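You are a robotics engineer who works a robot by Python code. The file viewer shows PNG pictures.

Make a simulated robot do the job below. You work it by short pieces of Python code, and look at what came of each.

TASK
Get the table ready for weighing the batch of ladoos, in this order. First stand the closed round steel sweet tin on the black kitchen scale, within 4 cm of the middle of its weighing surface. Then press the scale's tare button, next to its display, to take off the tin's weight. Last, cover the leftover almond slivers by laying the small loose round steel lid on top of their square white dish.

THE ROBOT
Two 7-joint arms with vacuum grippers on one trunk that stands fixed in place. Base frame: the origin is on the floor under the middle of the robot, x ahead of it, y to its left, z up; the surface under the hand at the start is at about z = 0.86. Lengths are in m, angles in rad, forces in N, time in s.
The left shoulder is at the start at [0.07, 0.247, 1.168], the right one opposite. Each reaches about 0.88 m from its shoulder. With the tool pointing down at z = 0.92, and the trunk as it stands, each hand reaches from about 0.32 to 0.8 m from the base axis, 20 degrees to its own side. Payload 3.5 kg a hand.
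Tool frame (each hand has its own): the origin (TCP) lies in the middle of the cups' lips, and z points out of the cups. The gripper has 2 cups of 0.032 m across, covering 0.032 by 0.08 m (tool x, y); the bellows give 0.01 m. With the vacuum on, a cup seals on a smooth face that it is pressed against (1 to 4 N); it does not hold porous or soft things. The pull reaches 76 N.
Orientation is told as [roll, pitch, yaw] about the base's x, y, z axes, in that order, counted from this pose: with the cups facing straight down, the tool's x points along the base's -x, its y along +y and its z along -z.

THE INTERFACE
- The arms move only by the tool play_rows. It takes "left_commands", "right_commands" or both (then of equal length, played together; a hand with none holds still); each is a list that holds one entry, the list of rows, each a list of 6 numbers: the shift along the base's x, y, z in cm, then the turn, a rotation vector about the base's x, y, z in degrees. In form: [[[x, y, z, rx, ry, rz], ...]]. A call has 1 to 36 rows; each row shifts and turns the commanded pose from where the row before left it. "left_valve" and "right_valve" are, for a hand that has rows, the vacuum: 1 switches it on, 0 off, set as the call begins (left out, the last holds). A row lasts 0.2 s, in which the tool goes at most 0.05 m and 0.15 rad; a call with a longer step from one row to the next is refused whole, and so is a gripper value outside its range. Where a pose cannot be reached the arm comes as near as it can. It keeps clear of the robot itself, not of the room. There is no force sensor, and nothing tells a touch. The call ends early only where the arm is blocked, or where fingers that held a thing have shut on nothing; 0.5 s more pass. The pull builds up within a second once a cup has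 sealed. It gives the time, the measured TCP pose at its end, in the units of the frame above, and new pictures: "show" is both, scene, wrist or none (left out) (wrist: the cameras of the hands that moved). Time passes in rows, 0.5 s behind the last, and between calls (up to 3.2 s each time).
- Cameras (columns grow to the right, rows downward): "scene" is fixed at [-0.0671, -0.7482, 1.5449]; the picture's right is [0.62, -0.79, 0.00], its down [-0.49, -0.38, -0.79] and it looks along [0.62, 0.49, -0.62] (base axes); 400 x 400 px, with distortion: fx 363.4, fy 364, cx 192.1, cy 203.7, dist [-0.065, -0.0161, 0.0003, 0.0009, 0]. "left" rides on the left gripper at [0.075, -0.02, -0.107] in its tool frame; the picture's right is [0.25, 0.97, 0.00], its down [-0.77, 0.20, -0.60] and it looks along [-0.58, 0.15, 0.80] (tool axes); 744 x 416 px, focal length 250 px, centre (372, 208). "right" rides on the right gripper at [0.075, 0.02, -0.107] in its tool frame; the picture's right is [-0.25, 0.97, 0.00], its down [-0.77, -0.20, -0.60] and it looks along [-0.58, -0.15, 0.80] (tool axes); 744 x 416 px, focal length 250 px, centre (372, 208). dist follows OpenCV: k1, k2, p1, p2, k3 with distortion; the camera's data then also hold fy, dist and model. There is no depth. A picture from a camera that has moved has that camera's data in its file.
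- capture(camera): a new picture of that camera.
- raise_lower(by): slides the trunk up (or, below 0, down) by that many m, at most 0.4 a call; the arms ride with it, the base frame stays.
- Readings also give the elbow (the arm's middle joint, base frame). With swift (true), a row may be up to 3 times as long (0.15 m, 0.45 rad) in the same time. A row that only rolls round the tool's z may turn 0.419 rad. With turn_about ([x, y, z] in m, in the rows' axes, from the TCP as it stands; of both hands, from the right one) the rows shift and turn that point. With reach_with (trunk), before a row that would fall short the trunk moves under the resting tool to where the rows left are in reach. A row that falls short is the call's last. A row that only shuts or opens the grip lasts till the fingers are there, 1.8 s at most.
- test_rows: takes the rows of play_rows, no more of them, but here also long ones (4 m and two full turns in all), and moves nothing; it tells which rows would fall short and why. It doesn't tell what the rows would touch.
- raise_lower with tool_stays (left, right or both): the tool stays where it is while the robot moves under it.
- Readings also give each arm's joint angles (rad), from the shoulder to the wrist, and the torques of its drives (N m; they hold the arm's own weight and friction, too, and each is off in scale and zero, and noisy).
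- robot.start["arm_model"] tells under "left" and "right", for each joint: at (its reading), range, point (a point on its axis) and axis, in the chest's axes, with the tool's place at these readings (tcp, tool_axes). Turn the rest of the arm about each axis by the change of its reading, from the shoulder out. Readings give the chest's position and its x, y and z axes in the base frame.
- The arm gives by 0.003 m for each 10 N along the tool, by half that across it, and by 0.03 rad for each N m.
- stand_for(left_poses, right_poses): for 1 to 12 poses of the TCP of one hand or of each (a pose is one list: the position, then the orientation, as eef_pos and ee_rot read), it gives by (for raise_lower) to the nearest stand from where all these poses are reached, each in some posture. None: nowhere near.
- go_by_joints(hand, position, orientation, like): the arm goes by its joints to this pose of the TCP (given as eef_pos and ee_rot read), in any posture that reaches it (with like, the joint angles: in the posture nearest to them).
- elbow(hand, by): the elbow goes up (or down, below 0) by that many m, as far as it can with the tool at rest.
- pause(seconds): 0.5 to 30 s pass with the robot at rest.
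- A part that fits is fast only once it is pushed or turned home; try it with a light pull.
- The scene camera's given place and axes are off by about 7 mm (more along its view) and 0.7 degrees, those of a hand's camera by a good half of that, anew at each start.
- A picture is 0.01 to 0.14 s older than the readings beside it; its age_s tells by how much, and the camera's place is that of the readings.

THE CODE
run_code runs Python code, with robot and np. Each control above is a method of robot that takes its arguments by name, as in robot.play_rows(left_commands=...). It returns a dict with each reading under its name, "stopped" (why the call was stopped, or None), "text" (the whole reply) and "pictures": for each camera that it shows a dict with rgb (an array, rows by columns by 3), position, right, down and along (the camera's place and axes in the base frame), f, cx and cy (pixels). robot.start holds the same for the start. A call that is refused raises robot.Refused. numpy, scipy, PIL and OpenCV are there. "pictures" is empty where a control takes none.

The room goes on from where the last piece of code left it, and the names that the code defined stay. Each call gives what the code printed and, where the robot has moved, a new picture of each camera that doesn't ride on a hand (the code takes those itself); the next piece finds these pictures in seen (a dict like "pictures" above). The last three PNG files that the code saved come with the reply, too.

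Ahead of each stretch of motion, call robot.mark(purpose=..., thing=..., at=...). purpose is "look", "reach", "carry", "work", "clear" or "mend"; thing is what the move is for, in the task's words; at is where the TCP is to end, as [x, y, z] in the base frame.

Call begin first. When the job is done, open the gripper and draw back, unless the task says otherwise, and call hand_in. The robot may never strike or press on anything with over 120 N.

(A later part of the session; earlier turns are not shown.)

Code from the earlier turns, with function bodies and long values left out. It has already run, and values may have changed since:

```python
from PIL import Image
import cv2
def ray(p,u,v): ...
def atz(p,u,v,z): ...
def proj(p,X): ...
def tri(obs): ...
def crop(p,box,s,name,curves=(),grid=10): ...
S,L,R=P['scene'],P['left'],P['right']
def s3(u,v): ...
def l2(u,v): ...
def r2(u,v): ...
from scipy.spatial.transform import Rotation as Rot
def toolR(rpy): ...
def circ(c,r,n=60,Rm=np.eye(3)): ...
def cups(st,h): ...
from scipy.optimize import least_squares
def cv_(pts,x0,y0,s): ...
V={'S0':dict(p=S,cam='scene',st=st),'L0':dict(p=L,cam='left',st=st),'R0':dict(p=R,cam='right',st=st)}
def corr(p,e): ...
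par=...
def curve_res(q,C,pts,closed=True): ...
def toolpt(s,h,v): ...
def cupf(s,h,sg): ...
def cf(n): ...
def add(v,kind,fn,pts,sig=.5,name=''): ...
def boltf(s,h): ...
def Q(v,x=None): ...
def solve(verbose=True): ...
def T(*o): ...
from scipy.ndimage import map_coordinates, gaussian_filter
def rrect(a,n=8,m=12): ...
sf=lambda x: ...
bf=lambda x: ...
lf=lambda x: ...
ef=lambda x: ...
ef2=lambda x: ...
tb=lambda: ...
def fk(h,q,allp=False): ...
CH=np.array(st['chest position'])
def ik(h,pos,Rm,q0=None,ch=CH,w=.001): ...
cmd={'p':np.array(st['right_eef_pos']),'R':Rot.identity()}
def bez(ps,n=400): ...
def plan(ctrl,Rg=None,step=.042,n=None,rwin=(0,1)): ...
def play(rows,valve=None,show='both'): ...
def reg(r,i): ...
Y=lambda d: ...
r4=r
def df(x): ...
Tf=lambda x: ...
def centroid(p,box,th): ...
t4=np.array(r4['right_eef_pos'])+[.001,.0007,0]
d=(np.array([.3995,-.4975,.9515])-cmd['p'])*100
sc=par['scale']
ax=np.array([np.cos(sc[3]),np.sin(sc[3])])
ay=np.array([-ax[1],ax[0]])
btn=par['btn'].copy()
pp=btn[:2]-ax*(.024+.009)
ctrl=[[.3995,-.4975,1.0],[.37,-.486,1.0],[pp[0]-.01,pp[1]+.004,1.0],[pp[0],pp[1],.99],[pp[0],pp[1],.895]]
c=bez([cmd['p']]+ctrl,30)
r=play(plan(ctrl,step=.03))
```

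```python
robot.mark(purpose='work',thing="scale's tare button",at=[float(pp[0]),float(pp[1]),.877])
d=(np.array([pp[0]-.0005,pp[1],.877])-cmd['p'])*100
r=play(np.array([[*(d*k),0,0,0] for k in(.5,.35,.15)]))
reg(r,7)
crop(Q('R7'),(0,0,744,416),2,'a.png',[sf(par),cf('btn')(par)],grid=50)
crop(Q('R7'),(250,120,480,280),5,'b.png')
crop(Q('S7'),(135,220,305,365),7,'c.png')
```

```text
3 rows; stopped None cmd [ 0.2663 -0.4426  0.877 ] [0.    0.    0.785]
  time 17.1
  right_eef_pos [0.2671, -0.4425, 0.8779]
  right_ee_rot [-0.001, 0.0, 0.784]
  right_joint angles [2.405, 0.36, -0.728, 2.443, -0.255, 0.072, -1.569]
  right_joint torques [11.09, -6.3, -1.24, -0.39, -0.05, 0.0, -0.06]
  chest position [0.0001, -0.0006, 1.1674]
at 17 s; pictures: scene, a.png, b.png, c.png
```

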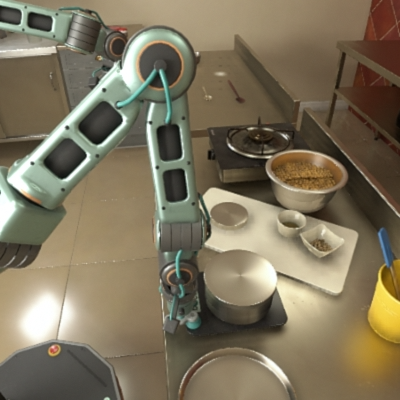

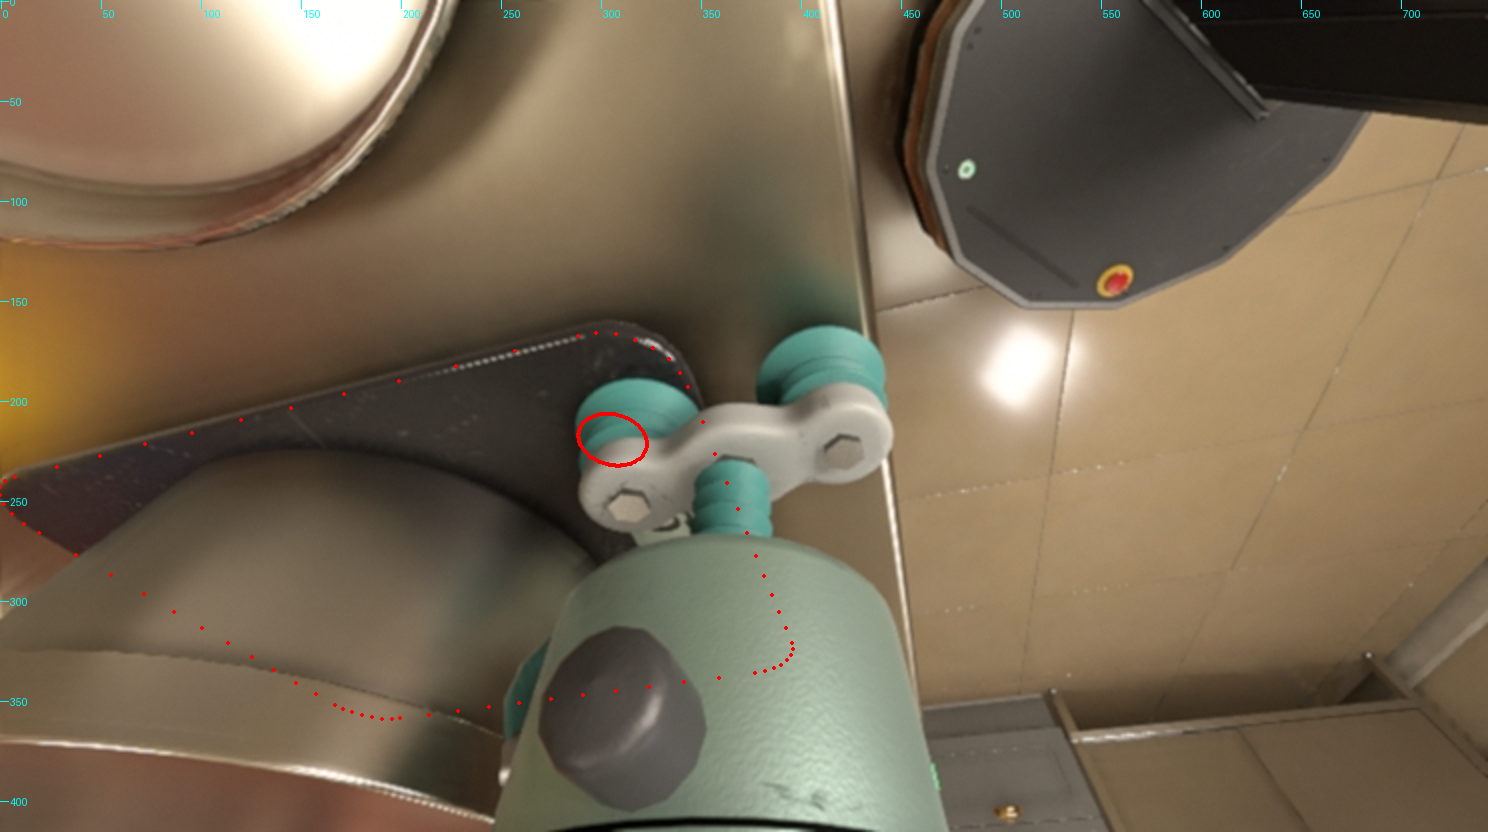

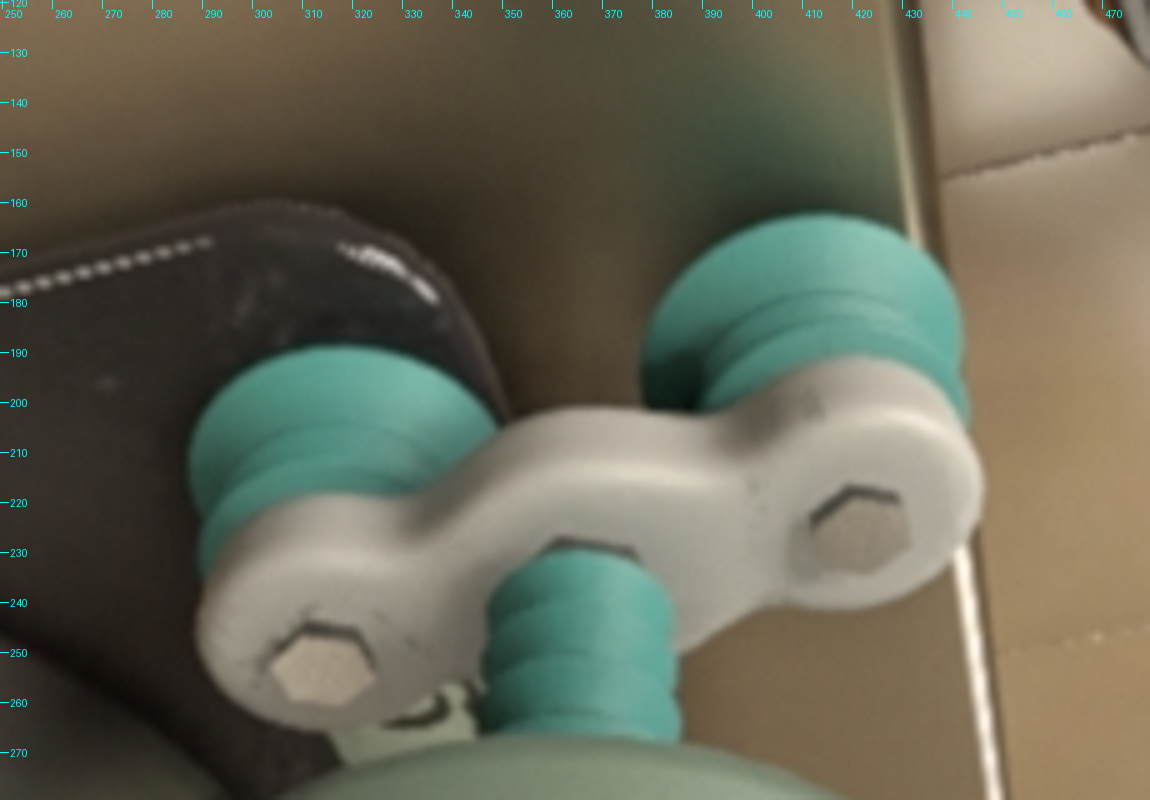

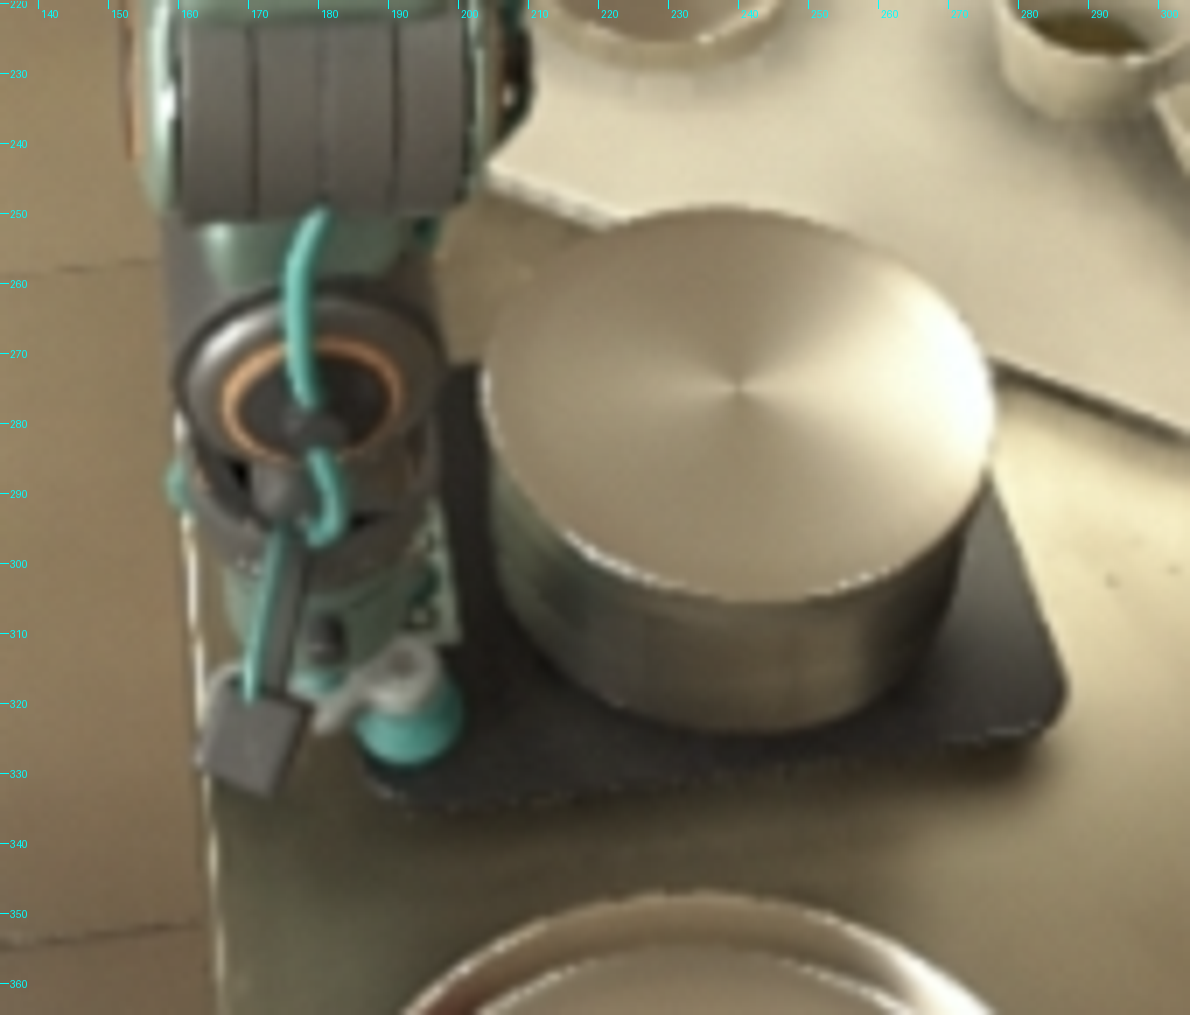

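```python
r7=r
def fitbar(v,A,B,bolts):
    q=Q(v);s=V[v]['st'];Rt=toolR(s['right_ee_rot']);t=np.array(s['right_eef_pos'])
    def f(e):
        Rb=Rt@Rot.from_rotvec([e[3],e[4],0]).as_matrix(); o=t+Rt@e[:3]
        out=[curve_res(q,circ(o+Rb@[0,sg*.024,0],.0162,72,Rb),p_) for sg,p_ in((-1,A),(1,B))]
        out.append((proj(q,[o+Rb@[0,sg*.024,-par['bolt'][0]] for sg in(-1,1)])-bolts).ravel()*2)
        return np.concatenate(out)
    e=least_squares(f,np.zeros(5),x_scale=.003);return e.x.round(4),np.sqrt(np.mean(e.fun**2))
print(fitbar('R7',cv_([(188,460),(197,415),(230,377),(280,353),(340,345),(400,353),(450,376),(490,413)],250,120,5),cv_([(645,400),(643,350),(665,295),(710,248),(765,221),(820,213),(875,222),(925,253),(955,297),(963,335)],250,120,5),cv_([(322,671),(862,536)],250,120,5)))
print(fitbar('R6',cv_([(207,445),(217,402),(250,365),(300,340),(352,333),(410,342),(465,370),(503,408)],250,120,5),cv_([(657,403),(655,355),(677,300),(722,256),(778,229),(838,221),(895,231),(945,262),(975,305),(985,350)],250,120,5),cv_([(319,657),(857,553)],250,120,5)))
def rect(v,c,z,ext=(.04,.06),s=6000):
    q=Q(v); a=np.arange(-ext[0],ext[0],1/s); b=np.arange(-ext[1],ext[1],1/s)
    A,B=np.meshgrid(-a,-b,indexing='ij')
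    X=np.c_[c[0]+A.ravel()*ax[0]+B.ravel()*ay[0],c[1]+A.ravel()*ax[1]+B.ravel()*ay[1],0*A.ravel()+z]
    uv=proj(q,X).reshape(*A.shape,2).astype(np.float32)
    return cv2.remap(q['rgb'],uv[...,0],uv[...,1],cv2.INTER_CUBIC)
c=par['disp'][:2]-.018*ay
Image.fromarray(np.vstack([np.hstack([rect(v,c,.878,(.03,.06),5000) for v in row]) for row in(('S0','S5'),('S6','S7'),('R5','R4'),('R6','R7'))])).save('a.png')
```

```text
(array([ 0.0006, -0.0017,  0.0004,  0.0722,  0.0292]), np.float64(0.41761866731246383))
(array([ 0.0015,  0.0016,  0.0008, -0.0034,  0.0254]), np.float64(0.4296310406340031))
at 17 s; pictures: a.png
```

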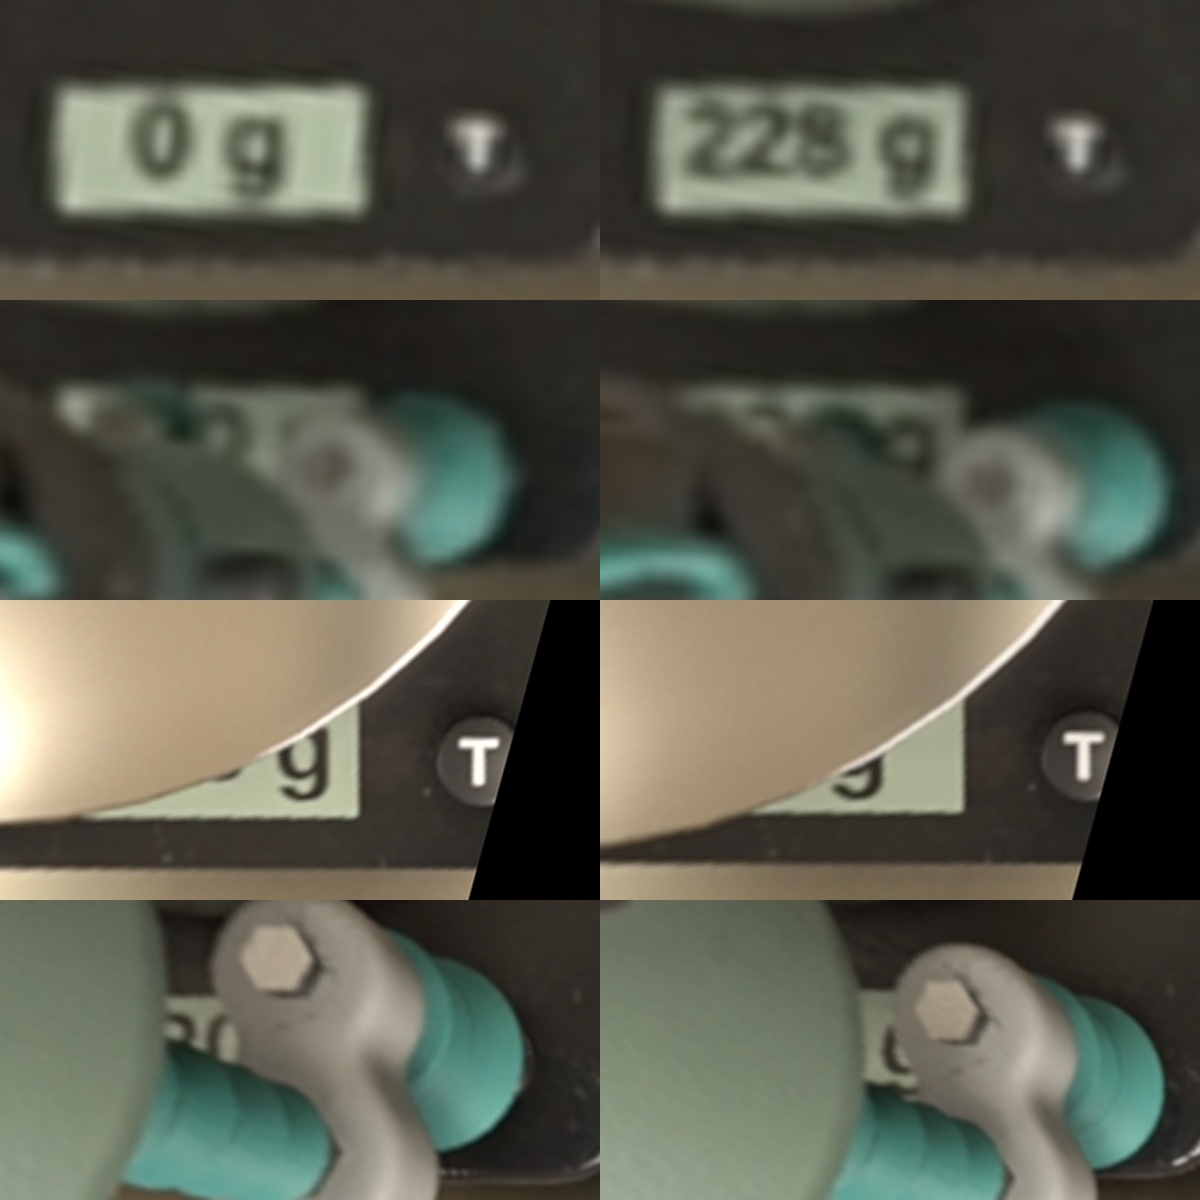

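```python
g=cmd['p']+np.r_[ax*.010,-.002]
robot.mark(purpose='work',thing="scale's tare button",at=[float(a) for a in g])
r=play(np.array([[*(ax*.6),-.06,0,0,0],[*(ax*.4),-.14,0,0,0]]))
reg(r,8)
Image.fromarray(np.vstack([np.hstack([rect(v,c,.878,(.03,.06),5000) for v in row]) for row in(('S7','S8'),('R7','R8'))])).save('a.png')
crop(Q('R8'),(250,120,480,280),5,'b.png')
crop(Q('S8'),(135,220,305,365),7,'c.png')
```

```text
2 rows; stopped None cmd [ 0.2734 -0.4497  0.875 ] [0.    0.    0.785]
  time 17.8
  right_eef_pos [0.273, -0.4511, 0.8761]
  right_ee_rot [-0.001, 0.0, 0.784]
  right_joint angles [2.4, 0.365, -0.728, 2.414, -0.255, 0.047, -1.564]
  right_joint torques [11.16, -6.17, -0.95, -0.61, -0.05, 0.21, 0.04]
  chest position [0.0001, -0.0007, 1.1674]
at 18 s; pictures: scene, a.png, b.png, c.png
```

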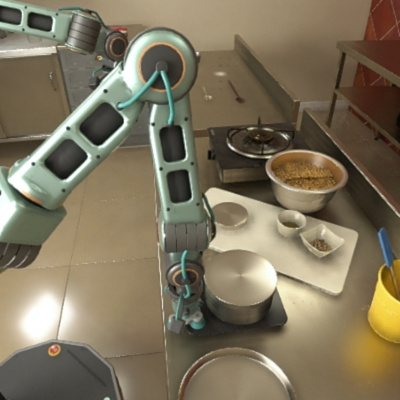

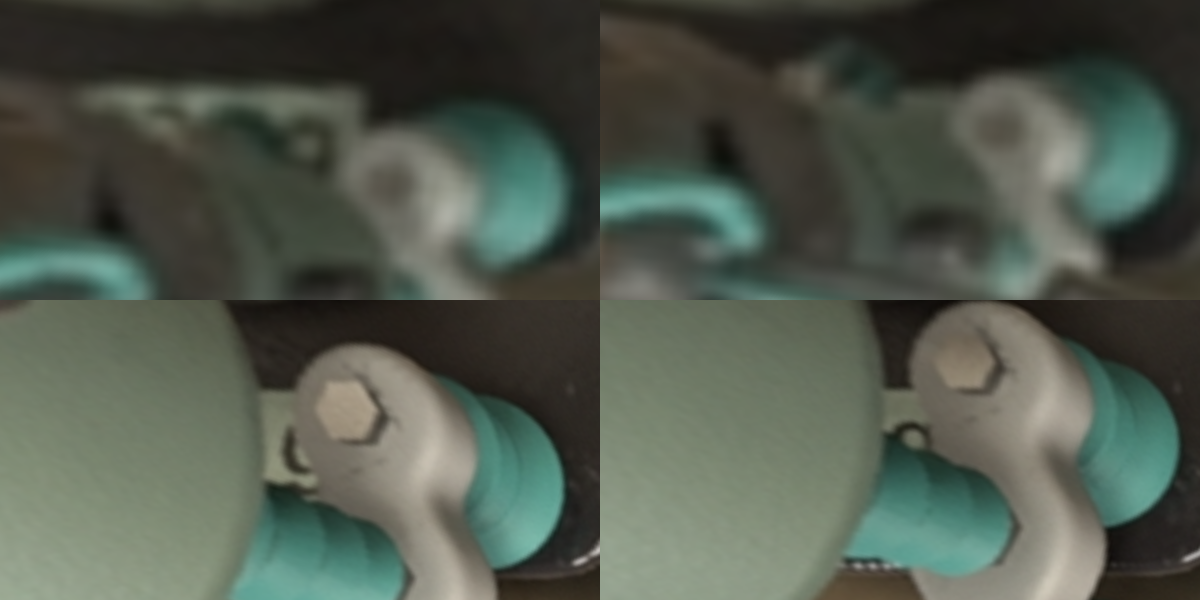

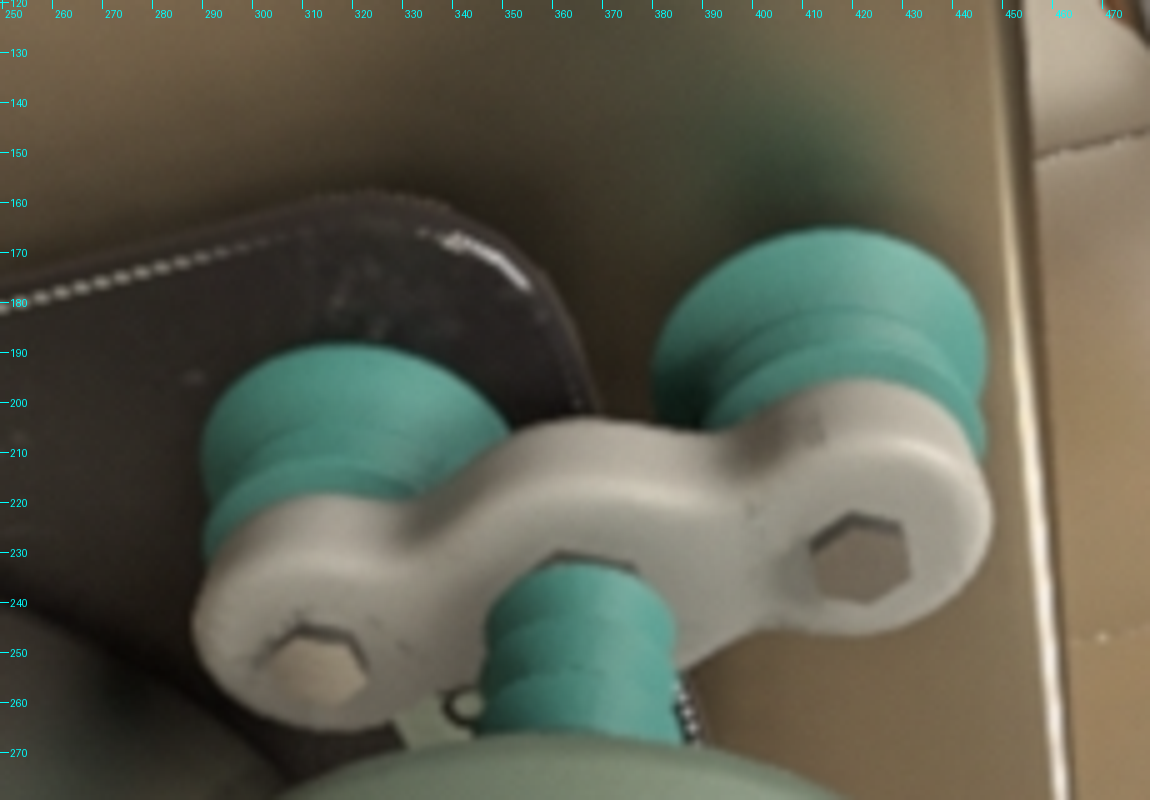

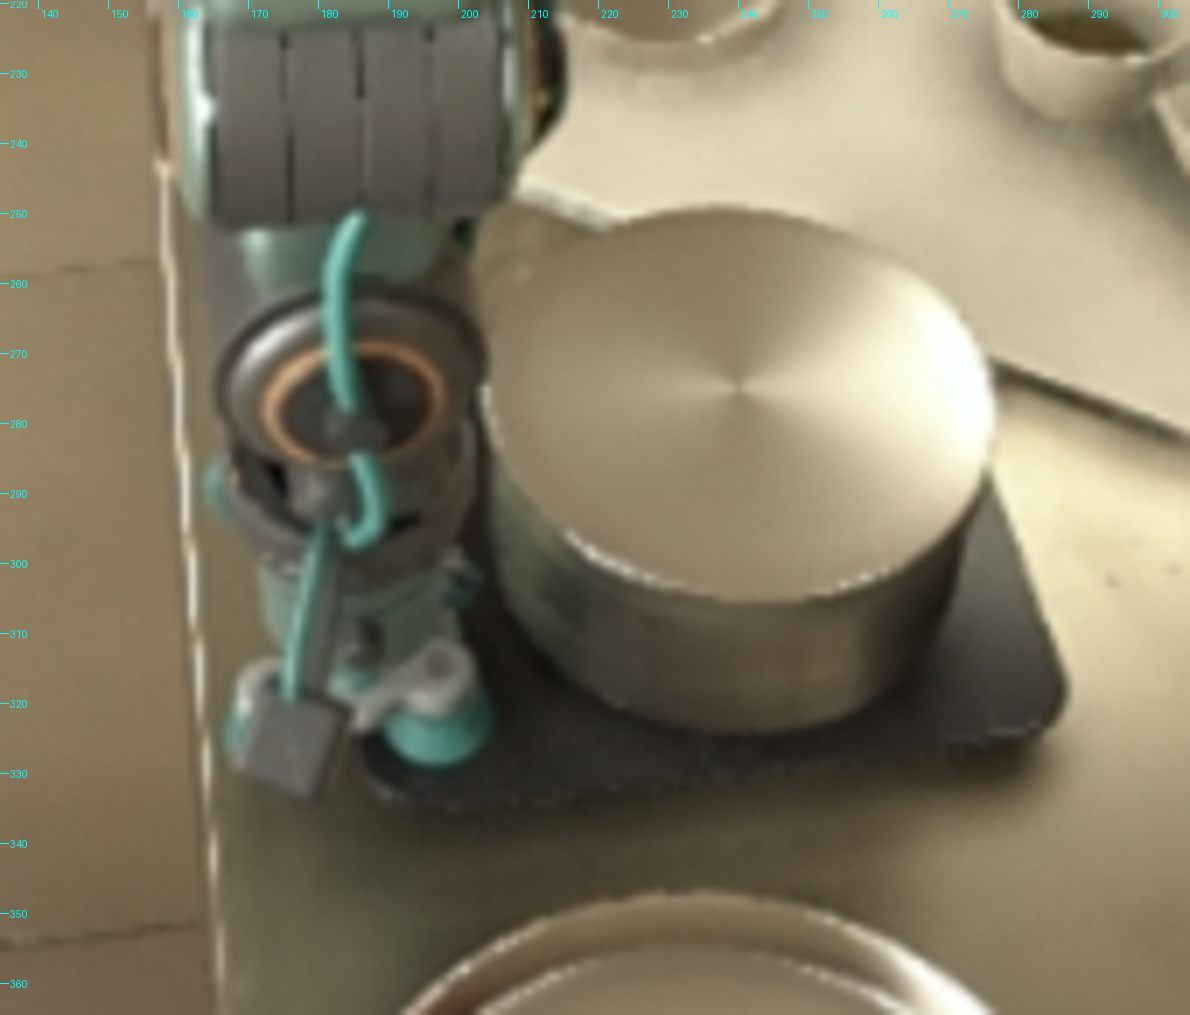

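```python
g=cmd['p']+np.r_[ax*.001,-.0025]
robot.mark(purpose='work',thing="scale's tare button",at=[float(a) for a in g])
r=play(np.array([[*(ax*.1),-.25,0,0,0]]))
reg(r,9)
Image.fromarray(np.vstack([np.hstack([rect(v,c,.878,(.03,.06),5000) for v in row]) for row in(('R5','R4'),('R8','R9'))])).save('a.png')
crop(Q('R9'),(250,120,480,280),5,'b.png')
crop(Q('S9'),(135,220,305,365),7,'c.png')
```

```text
1 rows; stopped None cmd [ 0.2741 -0.4504  0.8725] [0.    0.    0.785]
  time 18.2
  right_eef_pos [0.2741, -0.4512, 0.873]
  right_ee_rot [-0.001, 0.0, 0.784]
  right_joint angles [2.393, 0.37, -0.723, 2.405, -0.255, 0.049, -1.562]
  right_joint torques [12.02, -6.72, -1.46, -0.69, -0.06, 0.31, 0.05]
  chest position [-0.0002, 0.0009, 1.1661]
at 18 s; pictures: scene, a.png, b.png, c.png
```

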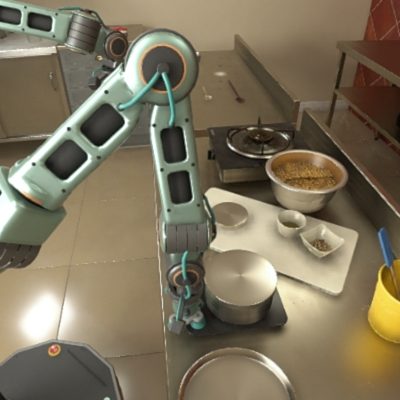

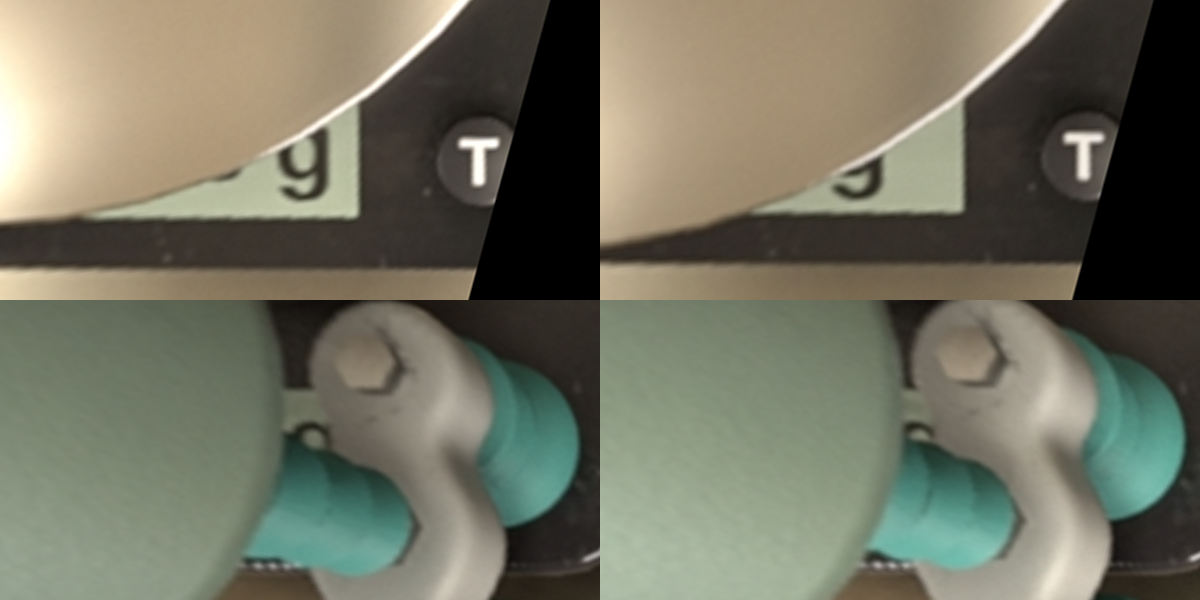

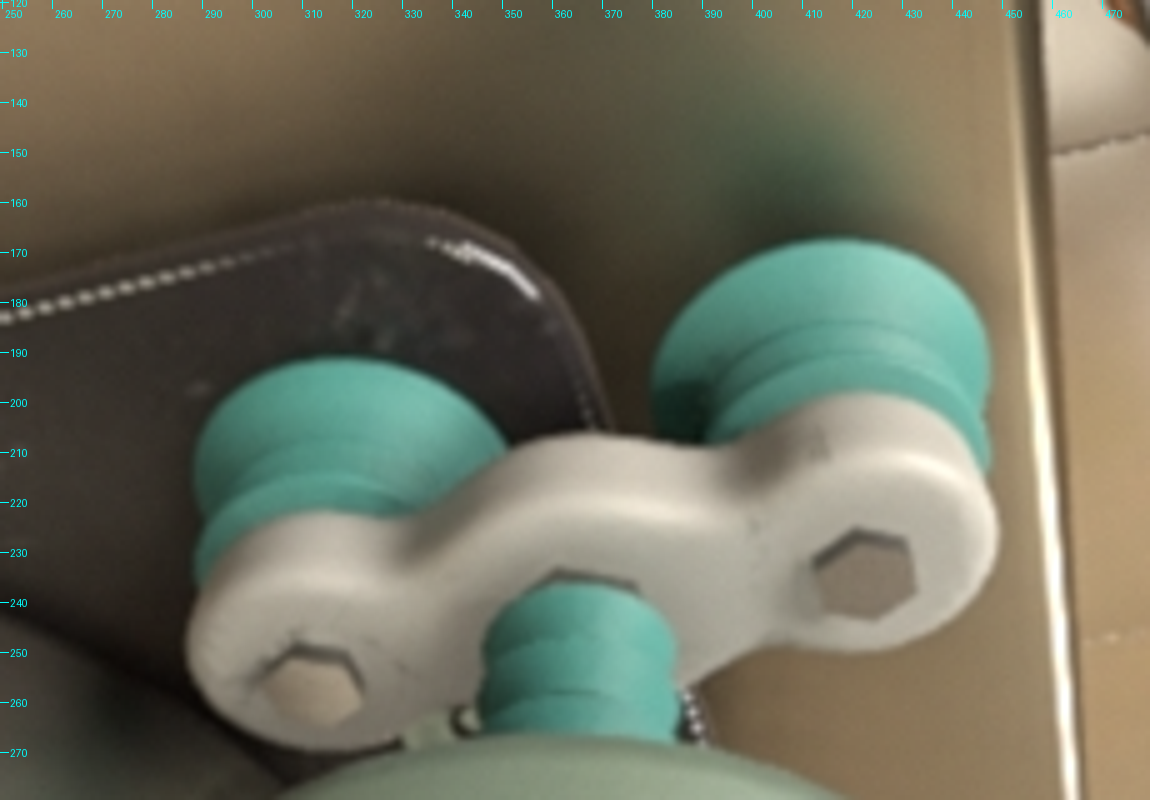

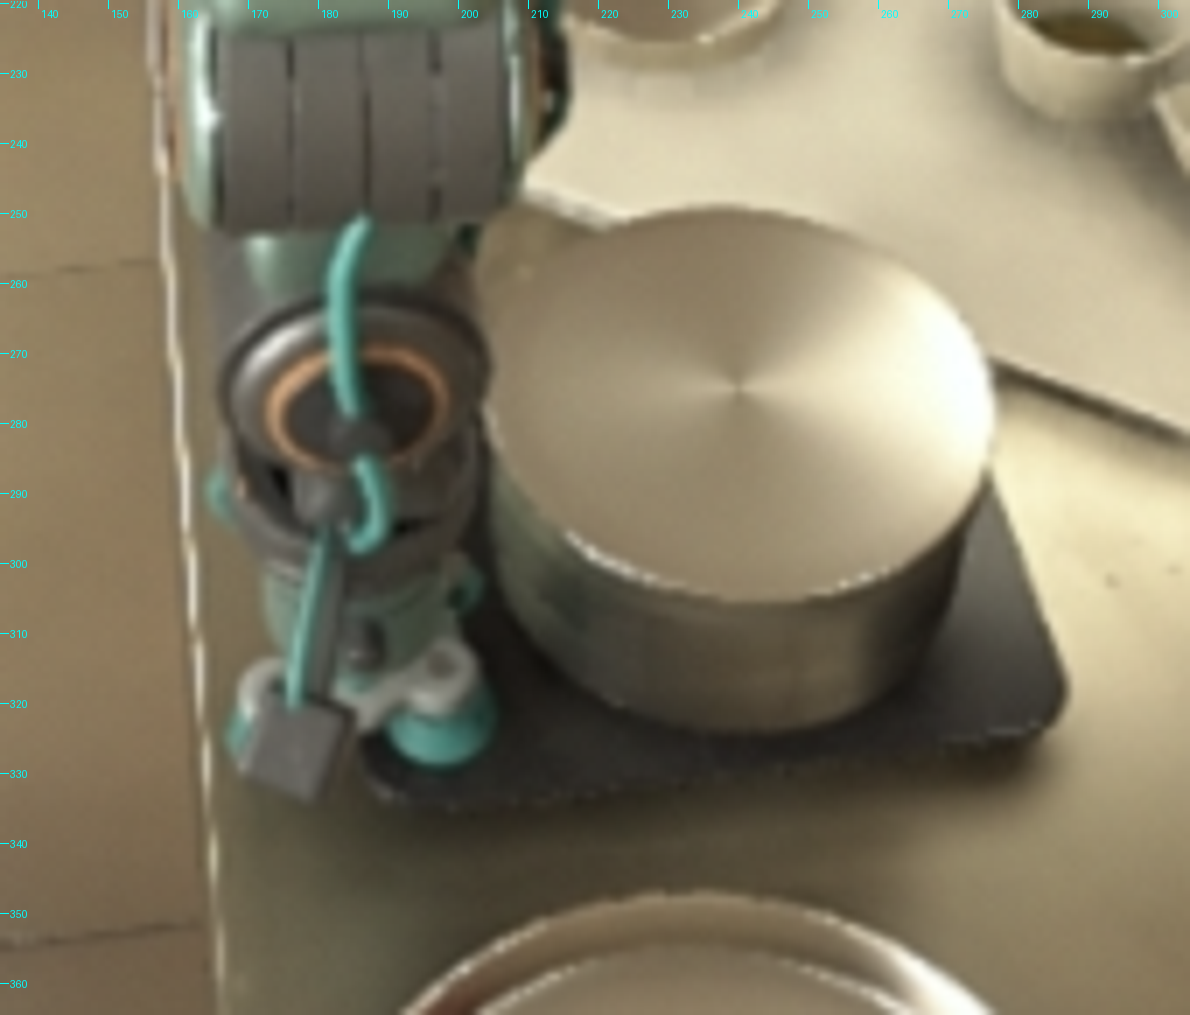

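```python
def teal_edge(v,C):
    q=Q(v); im=q['rgb'].astype(float); g=gaussian_filter(im[...,1]-im[...,0],.6)
    a=proj(q,C); c0=a.mean(0); out=[]
    for p_ in a:
        n=(p_-c0)/np.linalg.norm(p_-c0)
        if n[1]>-.05: continue
        t=np.arange(-9,9,.1); s_=map_coordinates(g,[p_[1]+t*n[1],p_[0]+t*n[0]],order=1)
        hi=s_[:15].mean(); lo=s_[-15:].mean()
        if hi-lo<30: continue
        k=np.where(s_>(hi+lo)/2)[0][-1]; out.append(p_+t[k]*n)
    return np.array(out)
def fitbar2(v,bolts):
    q=Q(v);s=V[v]['st'];Rt=toolR(s['right_ee_rot']);t=np.array(s['right_eef_pos'])
    A,B=[teal_edge(v,C) for C in cups(s,'right')]
    def pose(e):
        Rb=Rt@Rot.from_rotvec([e[1],e[2],0]).as_matrix(); o=t+Rt@[0,0,-.044-e[0]]+Rb@[0,0,.044]; return o,Rb
    def f(e):
        o,Rb=pose(e)
        out=[curve_res(q,circ(o+Rb@[0,sg*.024,0],.0162,72,Rb),p_) for sg,p_ in((-1,A),(1,B))]
        out.append((proj(q,[o+Rb@[0,sg*.024,-par['bolt'][0]] for sg in(-1,1)])-bolts).ravel()*3)
        return np.concatenate(out)
    e=least_squares(f,np.zeros(3),x_scale=.003,loss='soft_l1'); o,Rb=pose(e.x); cc=o+Rb@[0,-.024,0]
    print(v,'slide,tilts',e.x.round(4),'rms',np.sqrt(np.mean(e.fun**2)).round(2),'cup',cc.round(4),'rel btn',((cc[:2]-btn[:2])@ax).round(4),((cc[:2]-btn[:2])@ay).round(4),'tcp z',t[2],'fk z',(fk('right',s['right_joint angles'])[0]+CH).round(4))
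fitbar2('R0',cv_([(218,604),(757,502)],270,130,5))
fitbar2('R6',cv_([(319,657),(857,553)],250,120,5))
fitbar2('R7',cv_([(322,671),(862,536)],250,120,5))
fitbar2('R8',cv_([(316,672),(862,565)],250,120,5))
fitbar2('R9',cv_([(313,693),(867,580)],250,120,5))
Image.fromarray(np.vstack([np.hstack([rect(v,btn[:2],.878,(.025,.025),9000) for v in row]) for row in(('S0','R4','R5'),('R6','R8','R9'))])).point(lambda x:255*(x/255)**.6).save('a.png')
```

```text
R0 slide,tilts [-0.0002  0.0007 -0.0116] rms 0.93 cup [ 0.4342 -0.4868  1.1747] rel btn 0.1167 0.0869 tcp z 1.1749 fk z [ 0.4332 -0.4626  1.175 ]
R6 slide,tilts [-0.0013 -0.035   0.0312] rms 1.58 cup [ 0.2839 -0.4604  0.8937] rel btn -0.0084 -0.0005 tcp z 0.8958 fk z [ 0.2681 -0.4429  0.8963]
R7 slide,tilts [-0.0011  0.041  -0.0025] rms 1.93 cup [ 0.2854 -0.4607  0.8778] rel btn -0.0071 0.0003 tcp z 0.8779 fk z [ 0.2658 -0.4432  0.8775]
R8 slide,tilts [0.0015 0.0004 0.008 ] rms 0.51 cup [ 0.2897 -0.4684  0.8776] rel btn 0.0014 -0.002 tcp z 0.8761 fk z [ 0.2712 -0.4498  0.8761]
R9 slide,tilts [0.0033 0.0157 0.0455] rms 0.81 cup [ 0.2901 -0.4701  0.8768] rel btn 0.0029 -0.003 tcp z 0.873 fk z [ 0.2733 -0.4512  0.8737]
at 18 s; pictures: a.png
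```

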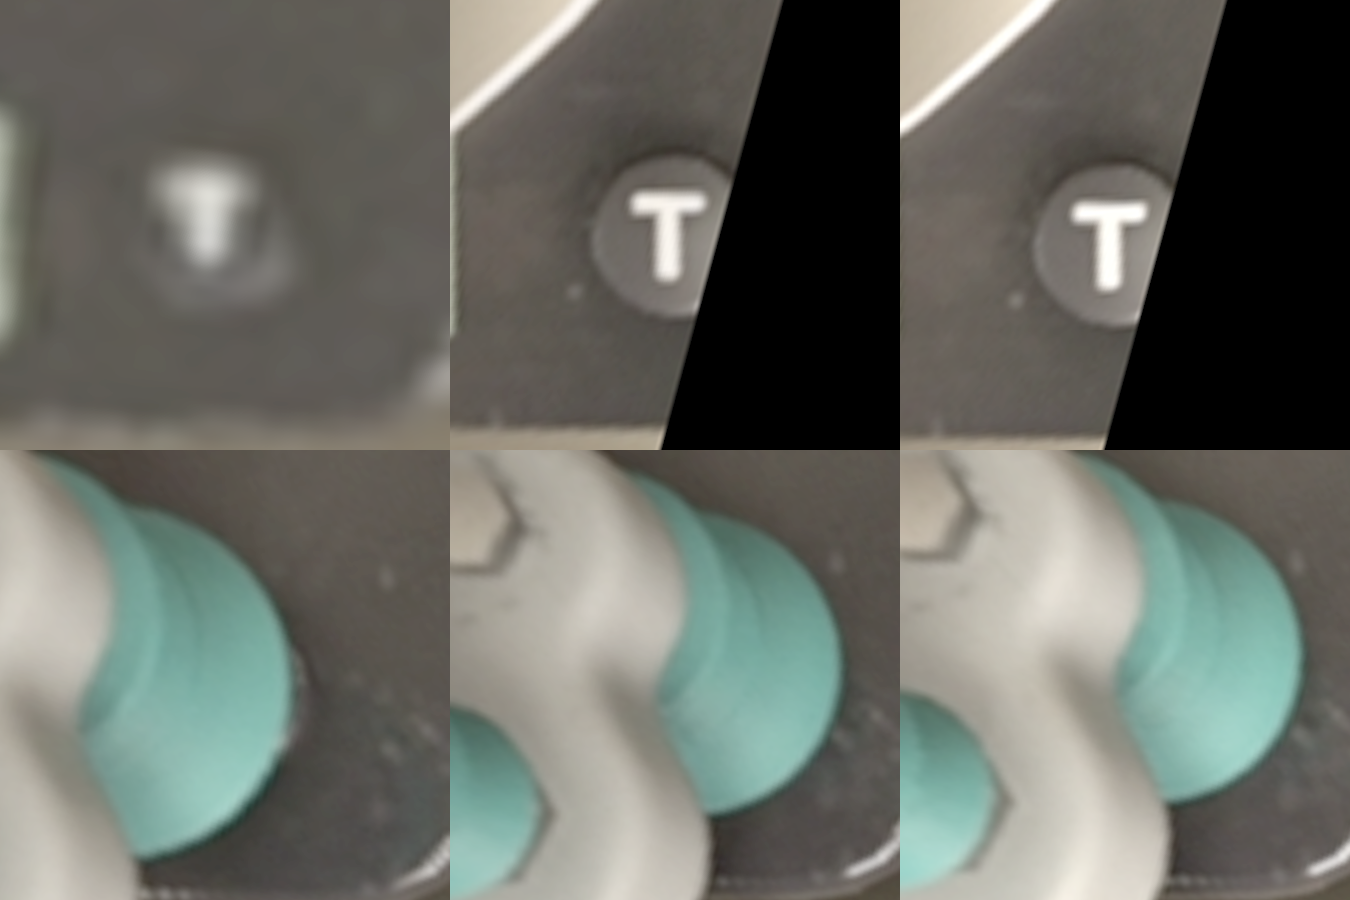

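```python
g=cmd['p']+np.r_[0,0,-.0045]
robot.mark(purpose='work',thing="scale's tare button",at=[float(a) for a in g])
r=play(np.array([[0,0,-.3,0,0,0],[0,0,-.15,0,0,0]]))
reg(r,10)
Image.fromarray(np.vstack([np.hstack([rect(v,c,.878,(.03,.06),5000) for v in row]) for row in(('R5','R4'),('R9','R10'))])).save('a.png')
crop(Q('R10'),(250,120,480,280),5,'b.png')
crop(Q('S10'),(135,220,305,365),7,'c.png')
```

```text
2 rows; stopped None cmd [ 0.2741 -0.4504  0.868 ] [0.    0.    0.785]
  time 19.1
  right_eef_pos [0.2738, -0.4502, 0.8703]
  right_ee_rot [-0.001, 0.0, 0.784]
  right_joint angles [2.377, 0.377, -0.714, 2.402, -0.255, 0.063, -1.559]
  right_joint torques [11.73, -5.48, -1.83, -1.3, -0.07, 0.38, -0.05]
  chest position [-0.0006, 0.0013, 1.1661]
at 19 s; pictures: scene, a.png, b.png, c.png
```

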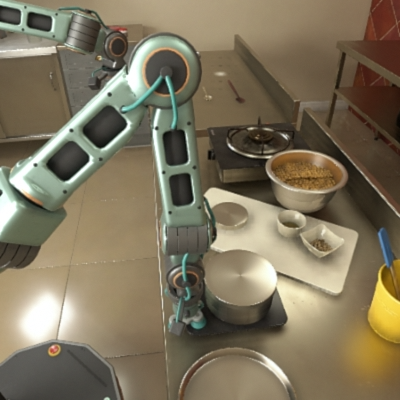

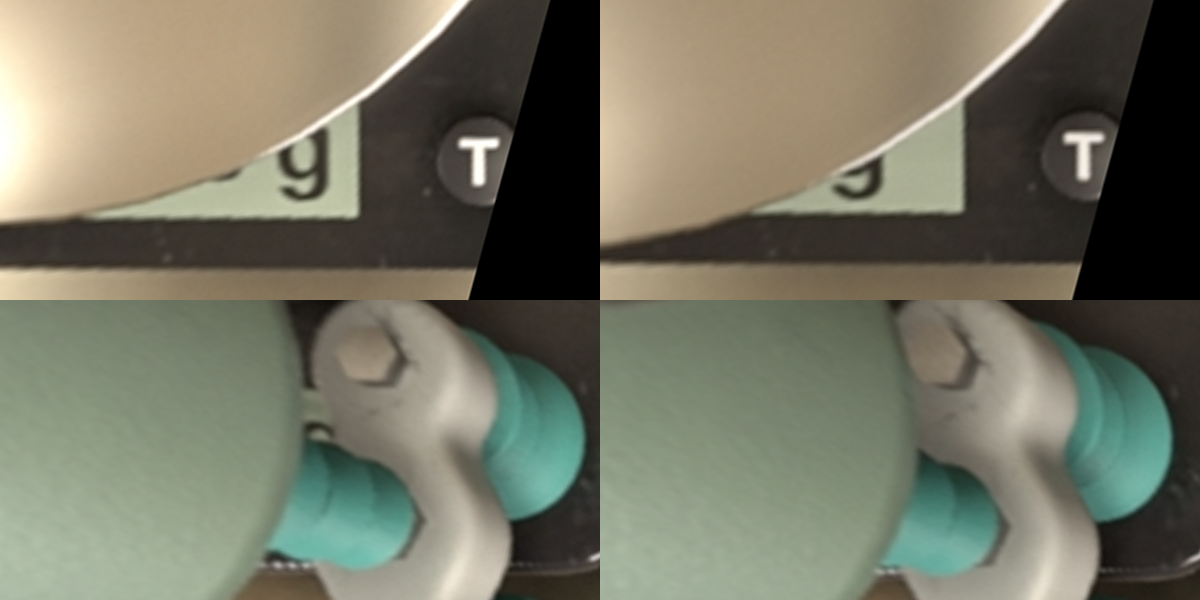

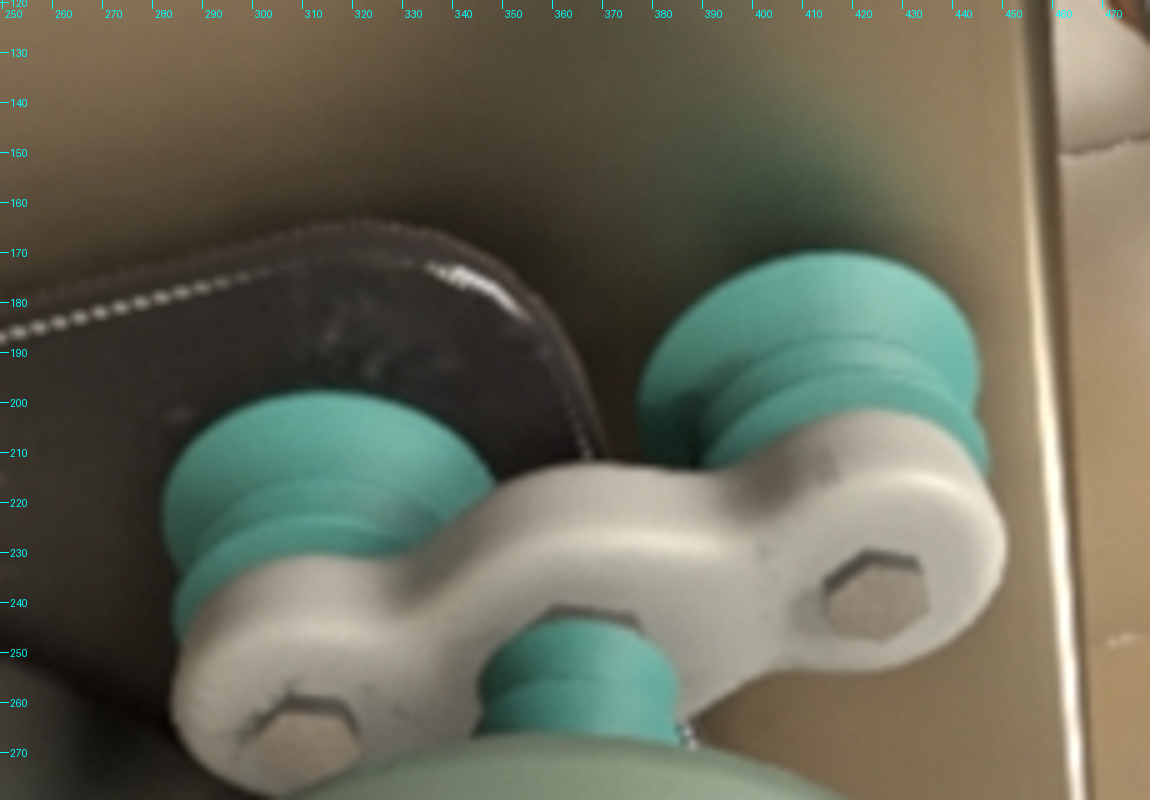

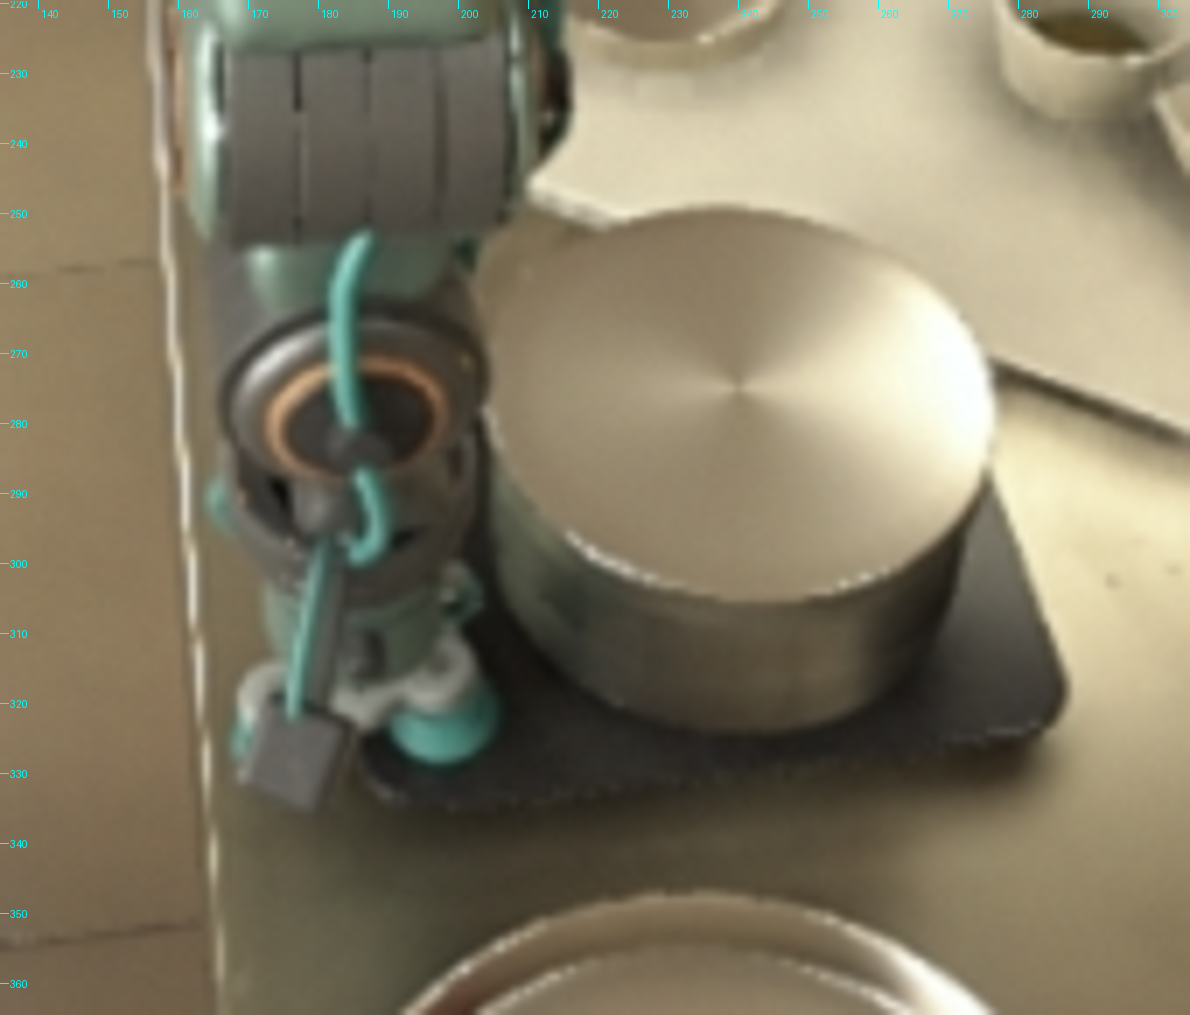

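```python
g=np.array([.2685,-.4445,.897])
robot.mark(purpose='clear',thing="scale's tare button",at=[float(a) for a in g])
d=(g-cmd['p'])*100
r=play(np.array([[0,0,.9,0,0,0],[d[0]*.4,d[1]*.4,1.2,0,0,0],[d[0]*.6,d[1]*.6,d[2]-2.1,0,0,0]]))
reg(r,11)
Image.fromarray(np.vstack([np.hstack([rect(v,c,.878,(.03,.06),5000) for v in row]) for row in(('S6','S11'),('R6','R11'))])).save('a.png')
crop(Q('R11'),(250,120,480,280),5,'b.png')
crop(Q('S11'),(135,220,305,365),7,'c.png')
```

```text
3 rows; stopped None cmd [ 0.2685 -0.4445  0.897 ] [0.    0.    0.785]
  time 20.2
  right_eef_pos [0.2663, -0.4439, 0.8988]
  right_ee_rot [-0.001, 0.0, 0.784]
  right_joint angles [2.473, 0.321, -0.763, 2.461, -0.253, 0.014, -1.573]
  right_joint torques [11.44, -7.11, -1.39, -0.77, -0.03, -0.08, 0.02]
  chest position [0.0001, 0.0004, 1.166]
at 20 s; pictures: scene, a.png, b.png, c.png
```

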